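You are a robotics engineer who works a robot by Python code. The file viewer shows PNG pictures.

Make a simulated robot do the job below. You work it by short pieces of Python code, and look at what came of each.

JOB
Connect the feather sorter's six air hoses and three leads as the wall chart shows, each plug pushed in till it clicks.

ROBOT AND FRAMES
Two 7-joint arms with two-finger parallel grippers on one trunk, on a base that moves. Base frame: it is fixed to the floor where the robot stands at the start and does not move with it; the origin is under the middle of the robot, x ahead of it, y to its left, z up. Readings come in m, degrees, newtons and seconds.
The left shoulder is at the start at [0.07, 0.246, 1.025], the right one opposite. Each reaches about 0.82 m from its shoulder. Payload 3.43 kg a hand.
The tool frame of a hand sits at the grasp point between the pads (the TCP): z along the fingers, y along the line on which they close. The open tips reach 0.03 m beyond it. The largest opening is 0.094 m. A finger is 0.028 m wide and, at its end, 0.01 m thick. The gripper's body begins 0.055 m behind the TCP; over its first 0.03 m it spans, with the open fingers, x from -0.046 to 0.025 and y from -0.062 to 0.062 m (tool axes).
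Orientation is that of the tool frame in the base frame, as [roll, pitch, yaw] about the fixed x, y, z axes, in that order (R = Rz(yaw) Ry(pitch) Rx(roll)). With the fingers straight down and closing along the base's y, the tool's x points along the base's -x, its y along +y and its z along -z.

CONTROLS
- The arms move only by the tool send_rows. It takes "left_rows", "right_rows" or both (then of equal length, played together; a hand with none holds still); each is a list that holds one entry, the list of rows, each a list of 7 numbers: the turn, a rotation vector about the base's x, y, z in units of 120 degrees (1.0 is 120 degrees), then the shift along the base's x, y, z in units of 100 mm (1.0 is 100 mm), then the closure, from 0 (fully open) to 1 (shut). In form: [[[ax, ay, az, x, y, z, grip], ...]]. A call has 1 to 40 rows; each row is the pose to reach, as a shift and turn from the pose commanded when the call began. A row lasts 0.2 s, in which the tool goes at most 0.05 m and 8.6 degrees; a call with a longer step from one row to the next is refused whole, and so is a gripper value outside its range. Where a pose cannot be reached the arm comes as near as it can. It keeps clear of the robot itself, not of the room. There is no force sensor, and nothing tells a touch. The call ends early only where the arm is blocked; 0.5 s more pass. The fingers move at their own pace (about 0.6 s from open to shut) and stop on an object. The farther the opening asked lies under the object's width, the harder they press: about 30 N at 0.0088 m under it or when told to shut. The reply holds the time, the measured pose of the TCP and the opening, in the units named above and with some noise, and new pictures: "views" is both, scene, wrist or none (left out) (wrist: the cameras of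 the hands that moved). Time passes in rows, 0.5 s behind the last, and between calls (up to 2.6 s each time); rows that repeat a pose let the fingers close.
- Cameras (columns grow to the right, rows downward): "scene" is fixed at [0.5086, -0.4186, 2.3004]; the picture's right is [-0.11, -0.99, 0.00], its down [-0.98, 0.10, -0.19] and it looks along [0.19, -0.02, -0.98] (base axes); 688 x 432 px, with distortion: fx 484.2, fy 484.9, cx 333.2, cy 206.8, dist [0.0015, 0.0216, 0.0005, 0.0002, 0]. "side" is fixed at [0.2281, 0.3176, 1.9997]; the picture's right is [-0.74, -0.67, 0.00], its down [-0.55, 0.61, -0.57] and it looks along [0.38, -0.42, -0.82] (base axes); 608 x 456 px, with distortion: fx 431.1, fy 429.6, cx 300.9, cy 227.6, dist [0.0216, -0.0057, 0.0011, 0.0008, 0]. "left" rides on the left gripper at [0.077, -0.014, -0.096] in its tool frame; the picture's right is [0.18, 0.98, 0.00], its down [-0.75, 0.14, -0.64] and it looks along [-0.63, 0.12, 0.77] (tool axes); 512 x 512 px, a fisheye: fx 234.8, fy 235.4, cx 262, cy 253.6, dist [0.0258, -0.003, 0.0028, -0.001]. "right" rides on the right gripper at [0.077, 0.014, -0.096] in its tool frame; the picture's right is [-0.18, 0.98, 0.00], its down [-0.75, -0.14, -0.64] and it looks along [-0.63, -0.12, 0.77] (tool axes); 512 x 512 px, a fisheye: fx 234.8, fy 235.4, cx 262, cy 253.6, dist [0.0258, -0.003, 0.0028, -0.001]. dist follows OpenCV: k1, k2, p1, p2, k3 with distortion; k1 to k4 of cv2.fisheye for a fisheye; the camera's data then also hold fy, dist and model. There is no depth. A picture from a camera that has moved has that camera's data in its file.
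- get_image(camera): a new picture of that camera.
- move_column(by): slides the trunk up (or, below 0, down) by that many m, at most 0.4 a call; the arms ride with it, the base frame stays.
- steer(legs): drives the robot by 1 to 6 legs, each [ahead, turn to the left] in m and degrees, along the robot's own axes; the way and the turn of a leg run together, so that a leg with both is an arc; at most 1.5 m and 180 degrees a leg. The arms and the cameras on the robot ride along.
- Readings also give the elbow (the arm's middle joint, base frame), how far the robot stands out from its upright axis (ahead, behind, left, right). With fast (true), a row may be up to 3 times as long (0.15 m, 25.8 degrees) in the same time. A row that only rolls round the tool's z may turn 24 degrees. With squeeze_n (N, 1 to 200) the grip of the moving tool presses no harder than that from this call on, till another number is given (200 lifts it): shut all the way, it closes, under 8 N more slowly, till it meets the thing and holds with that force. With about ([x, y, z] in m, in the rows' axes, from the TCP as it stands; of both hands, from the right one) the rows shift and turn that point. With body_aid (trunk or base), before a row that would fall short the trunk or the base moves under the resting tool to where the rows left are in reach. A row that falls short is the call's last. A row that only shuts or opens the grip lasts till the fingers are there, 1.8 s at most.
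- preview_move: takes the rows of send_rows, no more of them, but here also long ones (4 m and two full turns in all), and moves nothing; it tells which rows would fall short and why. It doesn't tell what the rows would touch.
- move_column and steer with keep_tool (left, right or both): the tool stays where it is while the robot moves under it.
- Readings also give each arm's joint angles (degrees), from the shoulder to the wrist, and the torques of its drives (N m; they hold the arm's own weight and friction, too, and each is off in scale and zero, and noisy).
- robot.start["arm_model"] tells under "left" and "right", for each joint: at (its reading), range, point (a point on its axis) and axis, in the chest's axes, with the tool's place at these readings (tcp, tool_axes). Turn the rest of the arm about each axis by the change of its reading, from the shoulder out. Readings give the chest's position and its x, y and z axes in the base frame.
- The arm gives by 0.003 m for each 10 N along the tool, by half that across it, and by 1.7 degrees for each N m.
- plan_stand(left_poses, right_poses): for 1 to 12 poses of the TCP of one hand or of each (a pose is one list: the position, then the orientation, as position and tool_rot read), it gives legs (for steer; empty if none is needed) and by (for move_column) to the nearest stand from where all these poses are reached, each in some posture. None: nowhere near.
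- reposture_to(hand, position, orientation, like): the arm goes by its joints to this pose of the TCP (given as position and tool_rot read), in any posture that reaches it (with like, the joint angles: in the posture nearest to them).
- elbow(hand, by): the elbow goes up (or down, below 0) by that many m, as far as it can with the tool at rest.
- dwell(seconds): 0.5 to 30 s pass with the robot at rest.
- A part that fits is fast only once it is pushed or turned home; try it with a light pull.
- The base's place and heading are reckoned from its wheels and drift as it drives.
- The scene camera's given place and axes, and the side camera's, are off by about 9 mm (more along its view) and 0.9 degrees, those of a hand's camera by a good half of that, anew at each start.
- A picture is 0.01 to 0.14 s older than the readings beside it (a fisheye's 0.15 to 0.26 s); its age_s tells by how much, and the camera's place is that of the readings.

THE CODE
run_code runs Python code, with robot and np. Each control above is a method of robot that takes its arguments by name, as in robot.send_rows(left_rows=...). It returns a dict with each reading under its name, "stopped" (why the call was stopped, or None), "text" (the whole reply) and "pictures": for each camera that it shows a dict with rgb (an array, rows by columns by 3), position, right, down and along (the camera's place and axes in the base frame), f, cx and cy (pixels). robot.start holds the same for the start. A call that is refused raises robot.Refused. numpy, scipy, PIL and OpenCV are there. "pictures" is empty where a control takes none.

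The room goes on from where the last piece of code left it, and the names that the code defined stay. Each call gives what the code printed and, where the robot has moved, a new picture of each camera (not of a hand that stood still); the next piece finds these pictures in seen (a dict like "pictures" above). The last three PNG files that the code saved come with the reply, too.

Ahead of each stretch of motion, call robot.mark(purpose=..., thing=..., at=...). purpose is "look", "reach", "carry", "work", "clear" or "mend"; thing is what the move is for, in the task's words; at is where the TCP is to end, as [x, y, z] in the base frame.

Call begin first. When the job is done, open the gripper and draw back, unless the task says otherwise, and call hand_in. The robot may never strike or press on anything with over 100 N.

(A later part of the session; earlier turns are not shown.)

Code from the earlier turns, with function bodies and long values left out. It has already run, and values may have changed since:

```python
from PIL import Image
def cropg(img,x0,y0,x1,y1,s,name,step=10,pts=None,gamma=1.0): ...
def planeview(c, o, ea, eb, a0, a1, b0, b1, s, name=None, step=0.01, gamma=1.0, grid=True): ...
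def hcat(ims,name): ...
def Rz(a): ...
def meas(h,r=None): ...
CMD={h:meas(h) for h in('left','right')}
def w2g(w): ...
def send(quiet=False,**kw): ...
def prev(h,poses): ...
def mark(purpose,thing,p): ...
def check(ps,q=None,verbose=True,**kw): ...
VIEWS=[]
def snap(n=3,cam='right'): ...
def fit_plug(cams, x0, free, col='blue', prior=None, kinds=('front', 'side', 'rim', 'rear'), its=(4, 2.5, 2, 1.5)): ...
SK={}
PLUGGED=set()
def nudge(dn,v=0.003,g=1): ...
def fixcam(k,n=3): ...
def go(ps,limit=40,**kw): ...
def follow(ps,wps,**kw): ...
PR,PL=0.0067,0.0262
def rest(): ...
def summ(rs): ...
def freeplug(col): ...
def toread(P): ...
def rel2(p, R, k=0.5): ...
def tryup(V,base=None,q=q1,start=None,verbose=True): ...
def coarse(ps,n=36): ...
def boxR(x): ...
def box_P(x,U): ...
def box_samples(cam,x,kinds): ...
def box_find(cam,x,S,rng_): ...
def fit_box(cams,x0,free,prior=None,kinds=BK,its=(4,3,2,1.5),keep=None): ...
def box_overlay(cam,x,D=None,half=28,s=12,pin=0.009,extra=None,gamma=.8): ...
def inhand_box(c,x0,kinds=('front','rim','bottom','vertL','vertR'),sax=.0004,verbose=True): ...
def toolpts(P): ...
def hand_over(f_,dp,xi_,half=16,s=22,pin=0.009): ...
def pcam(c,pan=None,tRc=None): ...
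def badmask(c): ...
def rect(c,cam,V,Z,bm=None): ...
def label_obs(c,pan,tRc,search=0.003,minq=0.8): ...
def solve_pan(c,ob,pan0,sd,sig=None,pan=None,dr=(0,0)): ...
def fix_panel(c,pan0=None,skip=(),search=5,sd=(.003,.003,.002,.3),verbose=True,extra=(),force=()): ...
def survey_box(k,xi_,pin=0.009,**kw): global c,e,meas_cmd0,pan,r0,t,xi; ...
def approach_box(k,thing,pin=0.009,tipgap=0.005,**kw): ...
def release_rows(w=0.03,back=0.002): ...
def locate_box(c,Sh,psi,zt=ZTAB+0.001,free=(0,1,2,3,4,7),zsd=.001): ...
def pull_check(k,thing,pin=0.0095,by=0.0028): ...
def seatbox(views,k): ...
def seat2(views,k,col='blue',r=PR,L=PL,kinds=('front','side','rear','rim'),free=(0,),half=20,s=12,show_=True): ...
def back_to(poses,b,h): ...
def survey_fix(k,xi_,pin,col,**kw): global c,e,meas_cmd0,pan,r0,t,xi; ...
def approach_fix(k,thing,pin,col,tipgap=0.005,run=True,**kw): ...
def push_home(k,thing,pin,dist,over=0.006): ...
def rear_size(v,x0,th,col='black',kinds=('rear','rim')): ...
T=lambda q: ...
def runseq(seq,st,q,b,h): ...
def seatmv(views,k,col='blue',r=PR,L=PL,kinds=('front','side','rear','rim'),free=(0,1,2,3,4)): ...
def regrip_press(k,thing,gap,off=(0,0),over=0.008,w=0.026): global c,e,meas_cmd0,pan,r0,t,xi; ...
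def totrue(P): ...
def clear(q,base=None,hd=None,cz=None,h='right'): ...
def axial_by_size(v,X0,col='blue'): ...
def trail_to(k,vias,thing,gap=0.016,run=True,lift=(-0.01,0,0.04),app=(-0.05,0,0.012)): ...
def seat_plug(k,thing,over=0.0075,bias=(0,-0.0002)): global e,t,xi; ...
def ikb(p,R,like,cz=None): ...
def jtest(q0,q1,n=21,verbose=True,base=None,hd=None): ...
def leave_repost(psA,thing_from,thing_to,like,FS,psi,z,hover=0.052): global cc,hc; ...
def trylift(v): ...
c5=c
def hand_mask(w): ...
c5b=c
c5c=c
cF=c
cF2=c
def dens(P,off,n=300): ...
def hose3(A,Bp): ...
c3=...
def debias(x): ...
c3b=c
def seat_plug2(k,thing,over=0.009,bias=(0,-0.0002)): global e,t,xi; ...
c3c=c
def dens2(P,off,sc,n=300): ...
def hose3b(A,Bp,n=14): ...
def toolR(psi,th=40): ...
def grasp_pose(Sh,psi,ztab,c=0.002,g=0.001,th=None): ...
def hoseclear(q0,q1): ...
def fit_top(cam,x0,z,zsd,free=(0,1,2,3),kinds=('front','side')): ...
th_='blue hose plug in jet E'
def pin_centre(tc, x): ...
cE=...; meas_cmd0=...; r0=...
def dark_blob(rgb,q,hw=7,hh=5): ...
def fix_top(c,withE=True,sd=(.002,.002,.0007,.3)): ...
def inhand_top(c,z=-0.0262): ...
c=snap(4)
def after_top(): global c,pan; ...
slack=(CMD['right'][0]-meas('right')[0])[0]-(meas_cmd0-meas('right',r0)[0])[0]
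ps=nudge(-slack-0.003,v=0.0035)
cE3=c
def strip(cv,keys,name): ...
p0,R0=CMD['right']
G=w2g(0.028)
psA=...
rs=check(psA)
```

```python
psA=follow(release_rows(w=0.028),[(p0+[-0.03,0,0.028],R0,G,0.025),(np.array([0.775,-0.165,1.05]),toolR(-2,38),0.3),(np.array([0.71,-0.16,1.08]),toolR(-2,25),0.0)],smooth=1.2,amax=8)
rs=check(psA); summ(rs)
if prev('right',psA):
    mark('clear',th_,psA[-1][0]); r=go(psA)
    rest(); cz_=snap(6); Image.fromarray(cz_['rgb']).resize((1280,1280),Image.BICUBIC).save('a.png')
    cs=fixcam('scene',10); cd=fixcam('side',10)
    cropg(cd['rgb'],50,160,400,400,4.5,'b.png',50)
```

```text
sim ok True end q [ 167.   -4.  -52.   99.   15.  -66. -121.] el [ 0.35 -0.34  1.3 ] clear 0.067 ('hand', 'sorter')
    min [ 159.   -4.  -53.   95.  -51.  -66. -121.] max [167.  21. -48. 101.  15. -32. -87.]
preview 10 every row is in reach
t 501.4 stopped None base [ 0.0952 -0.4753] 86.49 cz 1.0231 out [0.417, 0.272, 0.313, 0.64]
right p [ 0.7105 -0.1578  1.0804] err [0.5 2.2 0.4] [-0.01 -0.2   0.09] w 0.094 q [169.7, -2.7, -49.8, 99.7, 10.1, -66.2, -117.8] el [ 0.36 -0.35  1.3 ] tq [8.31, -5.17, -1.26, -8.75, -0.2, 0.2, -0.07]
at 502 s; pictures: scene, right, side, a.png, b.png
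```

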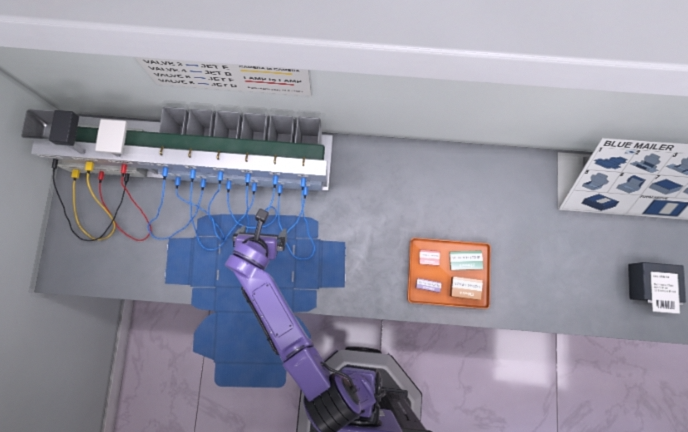

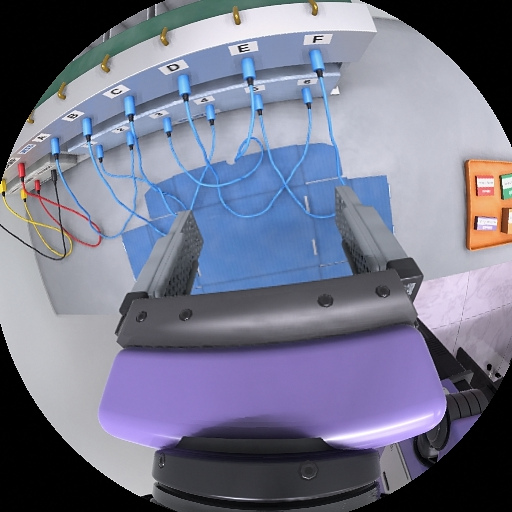

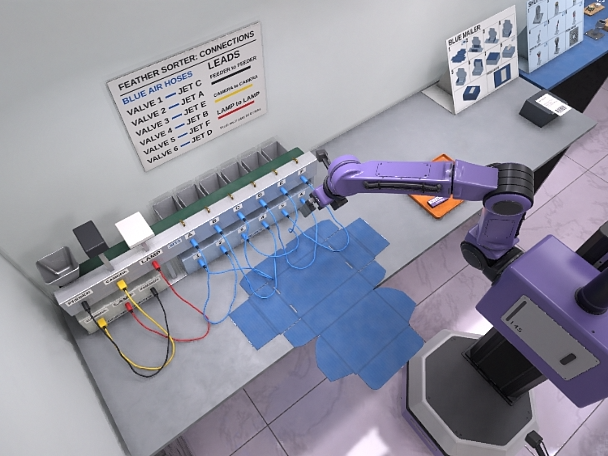

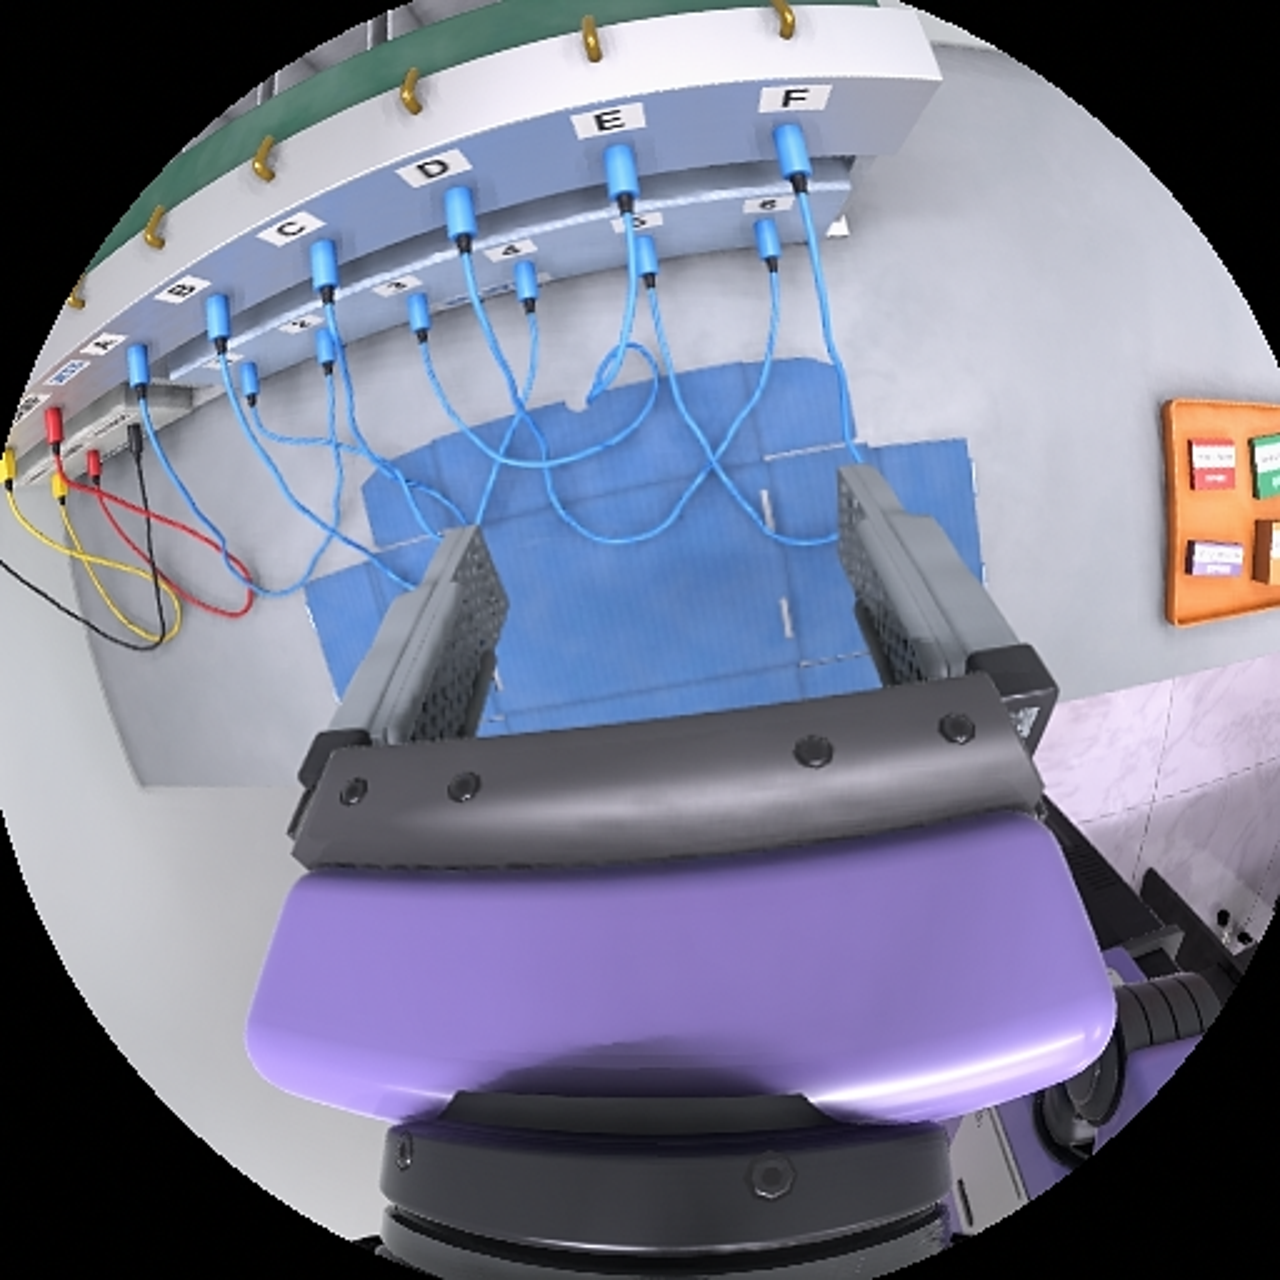

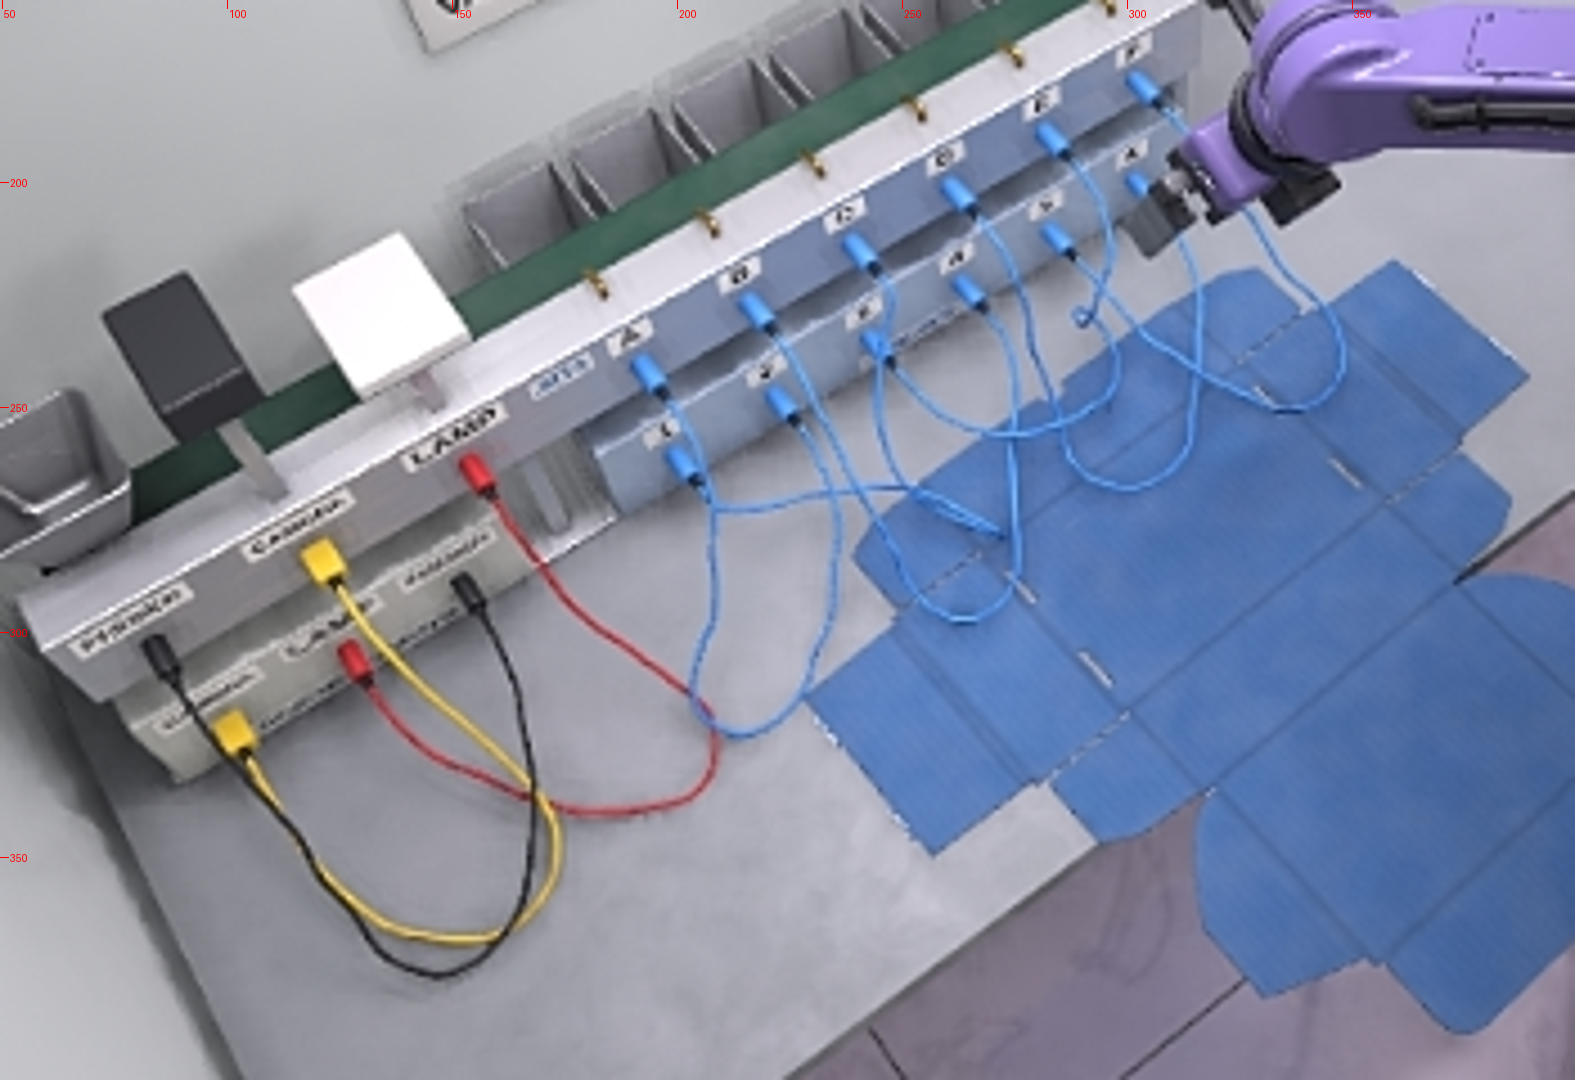

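```python
pan=fix_top(cz_,withE=False,sd=(.003,.003,.002,.3))
for k in ('A','B','C','D','E','F','V1','V2','V3','V4','V5','V6'): seat2([cz_],k,kinds=('front',))
s0=robot.start['pictures']
a=np.vstack([s0['scene']['rgb'],cs['rgb']]); Image.fromarray(a).resize((1376,1728),Image.BICUBIC).save('a.png')
vch=[v for v in VIEWS if v['tp'][2]>1.4][-1]
Image.fromarray(vch['rgb'][85:245,45:215]).rotate(180).resize((1190,1120),Image.BICUBIC).save('b.png')
cropg(cz_['rgb'],195,100,295,200,9,'c.png',20)
```

```text
pan [ 0.9138  0.1548  0.8292 -2.1015] dr [-0.   -0.01] [('tC', [0.02, -0.06]), ('tD', [-0.02, -0.0]), ('tE', [-0.03, 0.04]), ('tF', [0.03, 0.0])]
A ('front',) [-0.4  0.   0. ] [0. 0.] [ 6.7 26.2] rms 0.36
B ('front',) [-0.25  0.    0.  ] [0. 0.] [ 6.7 26.2] rms 0.34
C ('front',) [-0.13  0.    0.  ] [0. 0.] [ 6.7 26.2] rms 0.27
D ('front',) [0.19 0.   0.  ] [0. 0.] [ 6.7 26.2] rms 0.22
E ('front',) [0.42 0.   0.  ] [0. 0.] [ 6.7 26.2] rms 0.17
F ('front',) [0.05 0.   0.  ] [0. 0.] [ 6.7 26.2] rms 0.23
V1 ('front',) [-0.05  0.    0.  ] [0. 0.] [ 6.7 26.2] rms 0.31
V2 ('front',) [0.12 0.   0.  ] [0. 0.] [ 6.7 26.2] rms 0.4
V3 ('front',) [0.15 0.   0.  ] [0. 0.] [ 6.7 26.2] rms 0.25
V4 ('front',) [0.39 0.   0.  ] [0. 0.] [ 6.7 26.2] rms 0.27
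V5 ('front',) [0.57 0.   0.  ] [0. 0.] [ 6.7 26.2] rms 0.24
V6 ('front',) [0.16 0.   0.  ] [0. 0.] [ 6.7 26.2] rms 0.22
at 502 s; pictures: a.png, b.png, c.png
```

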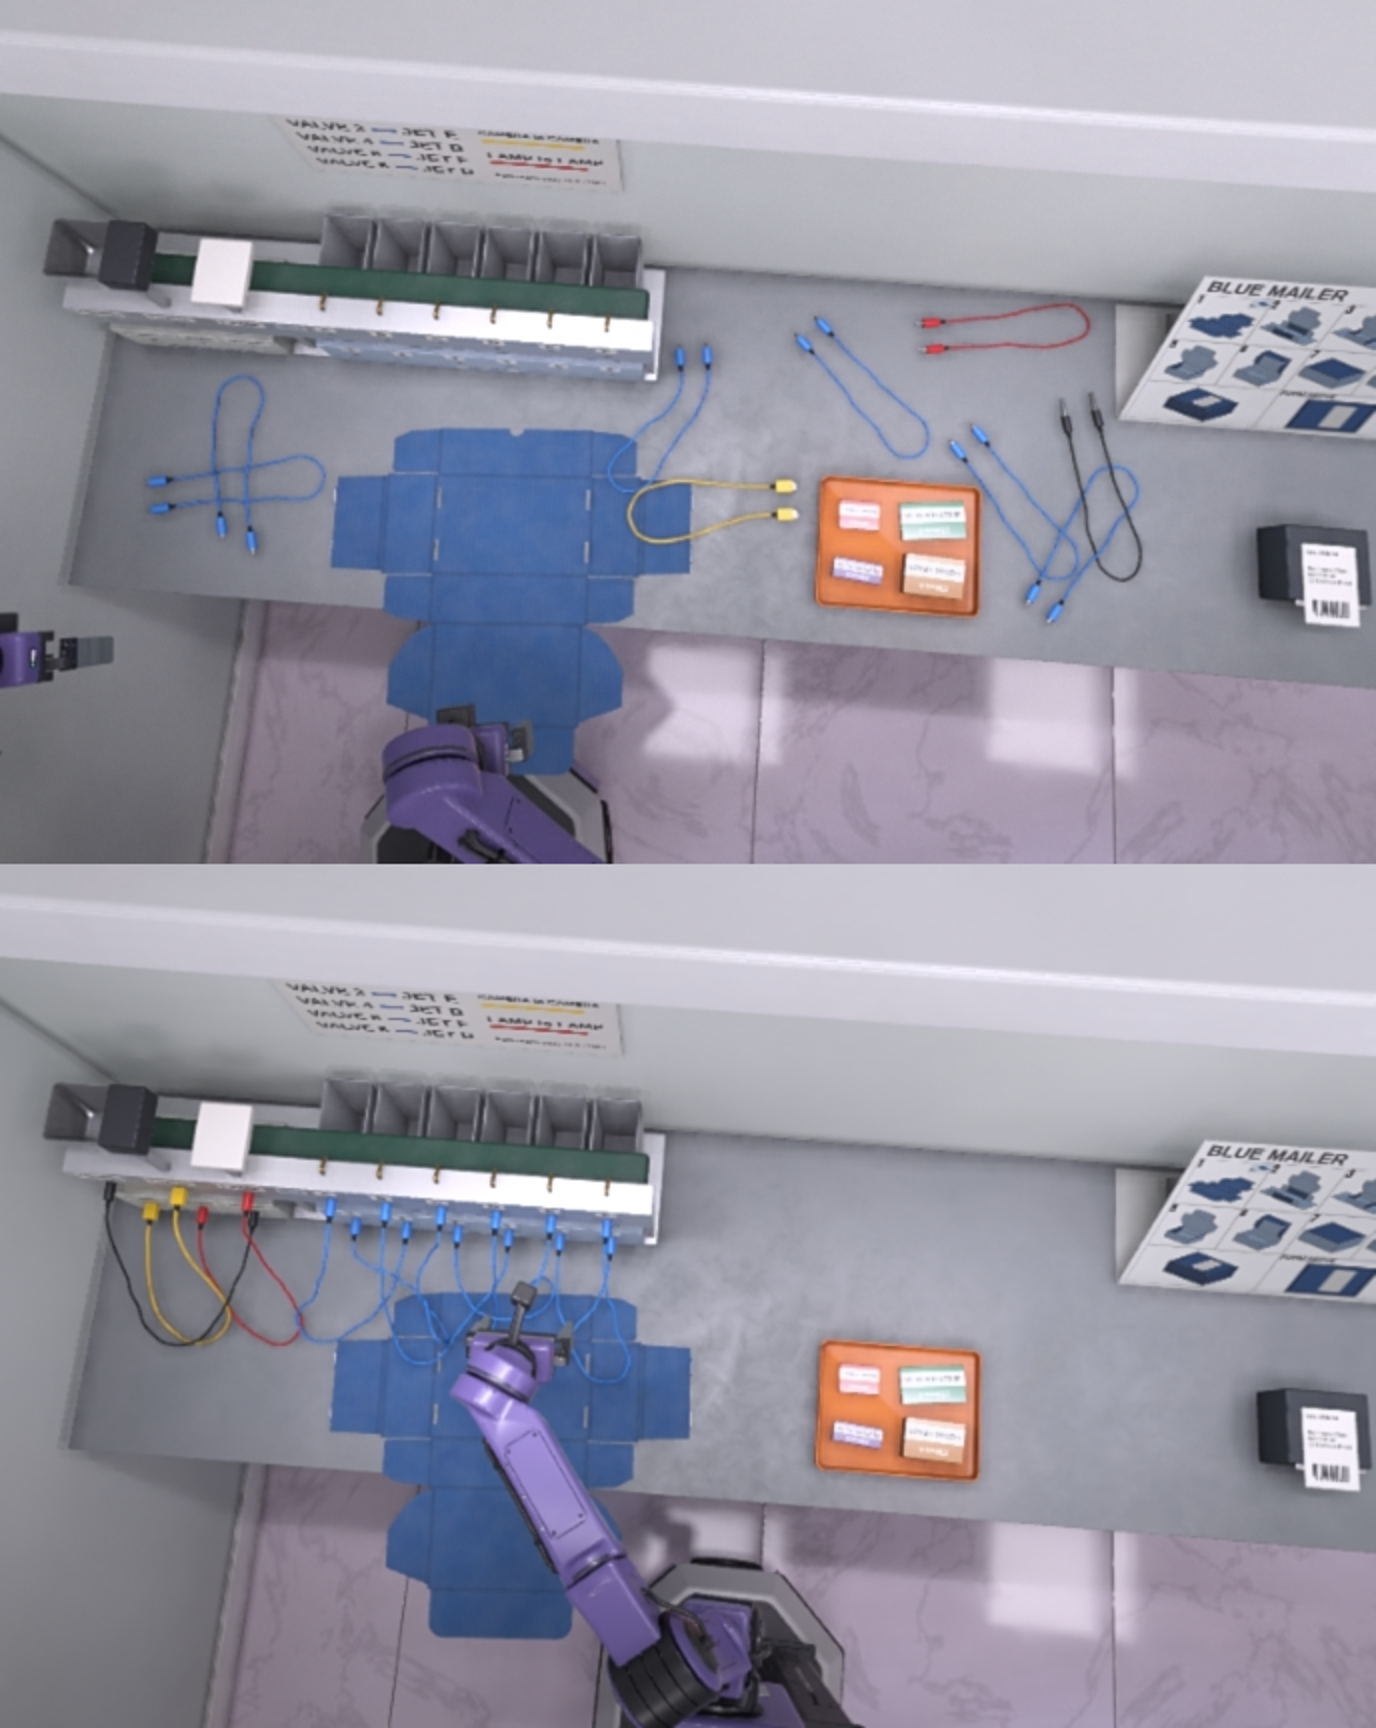

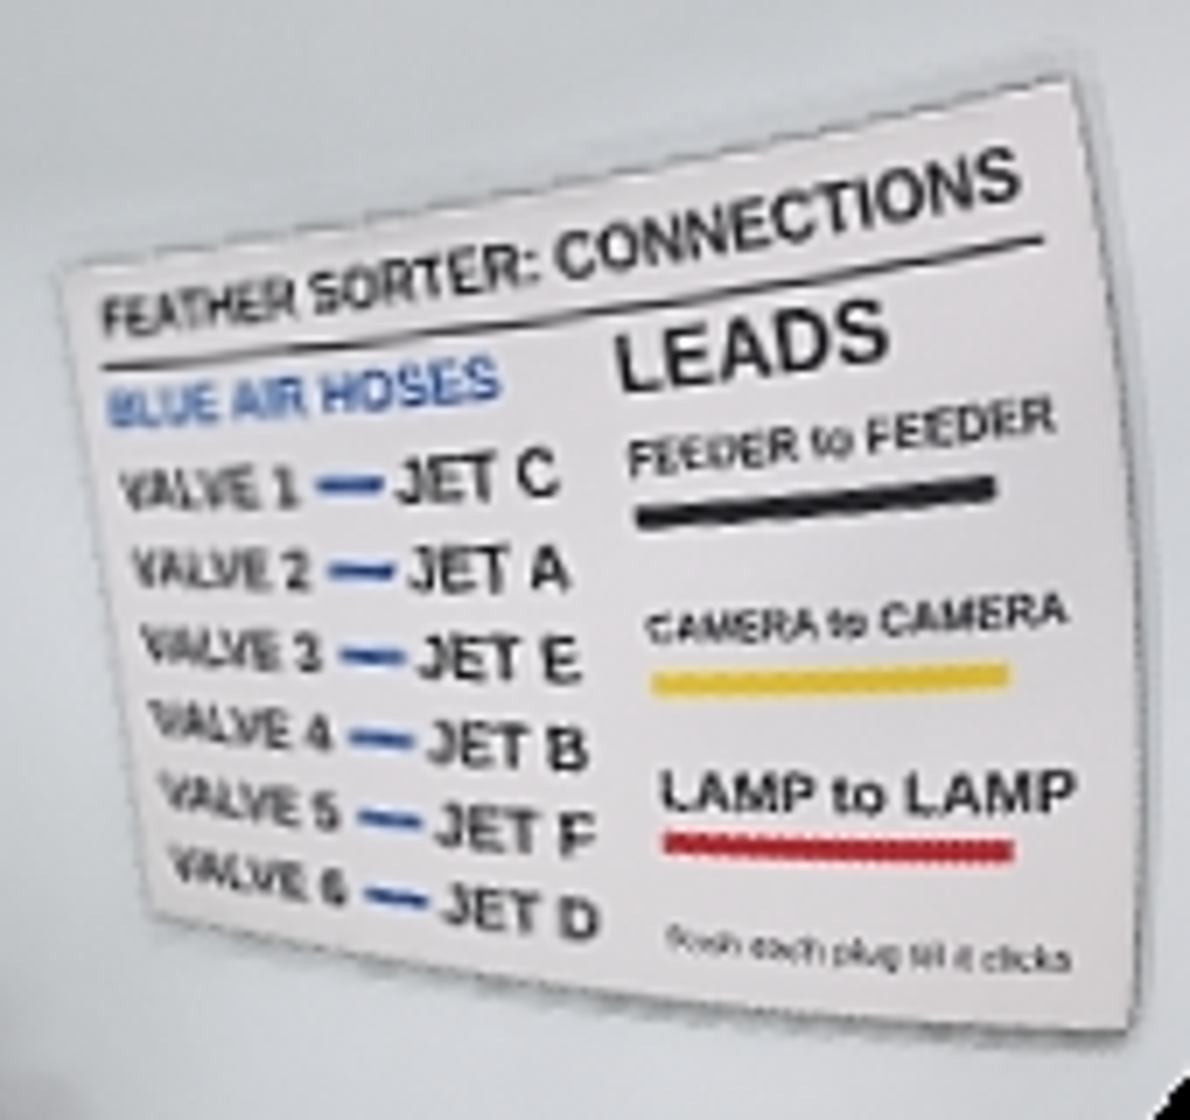

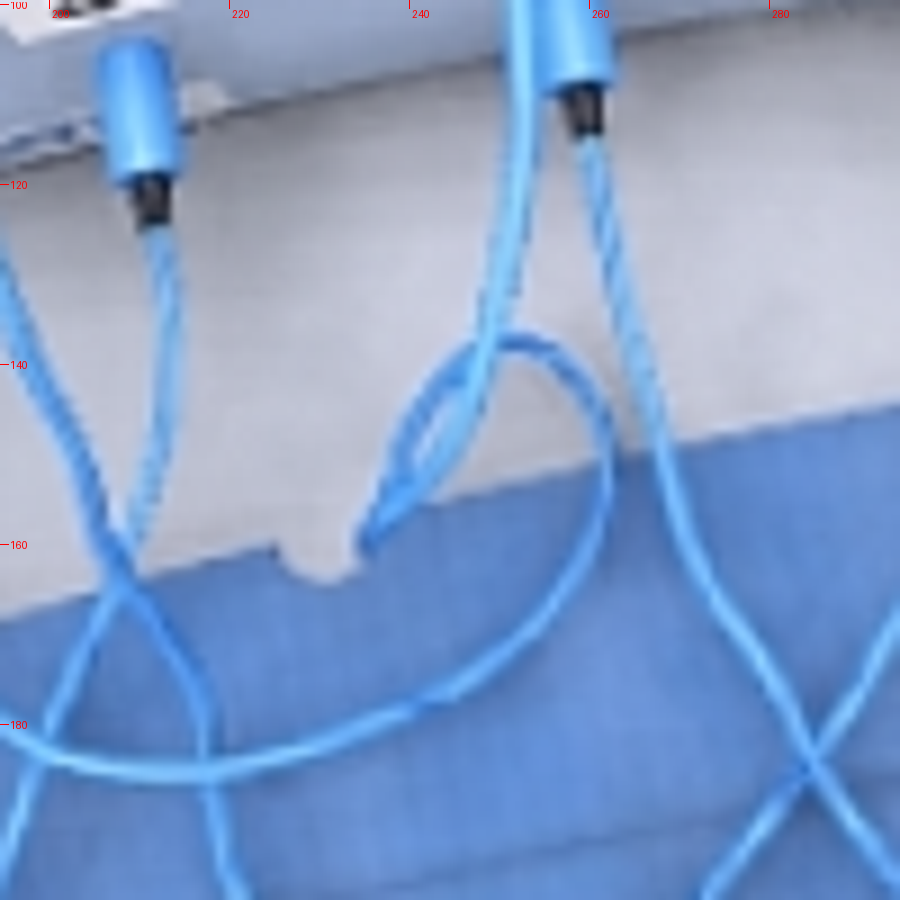

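Request:
hand_in()

```text
Handed in.
```

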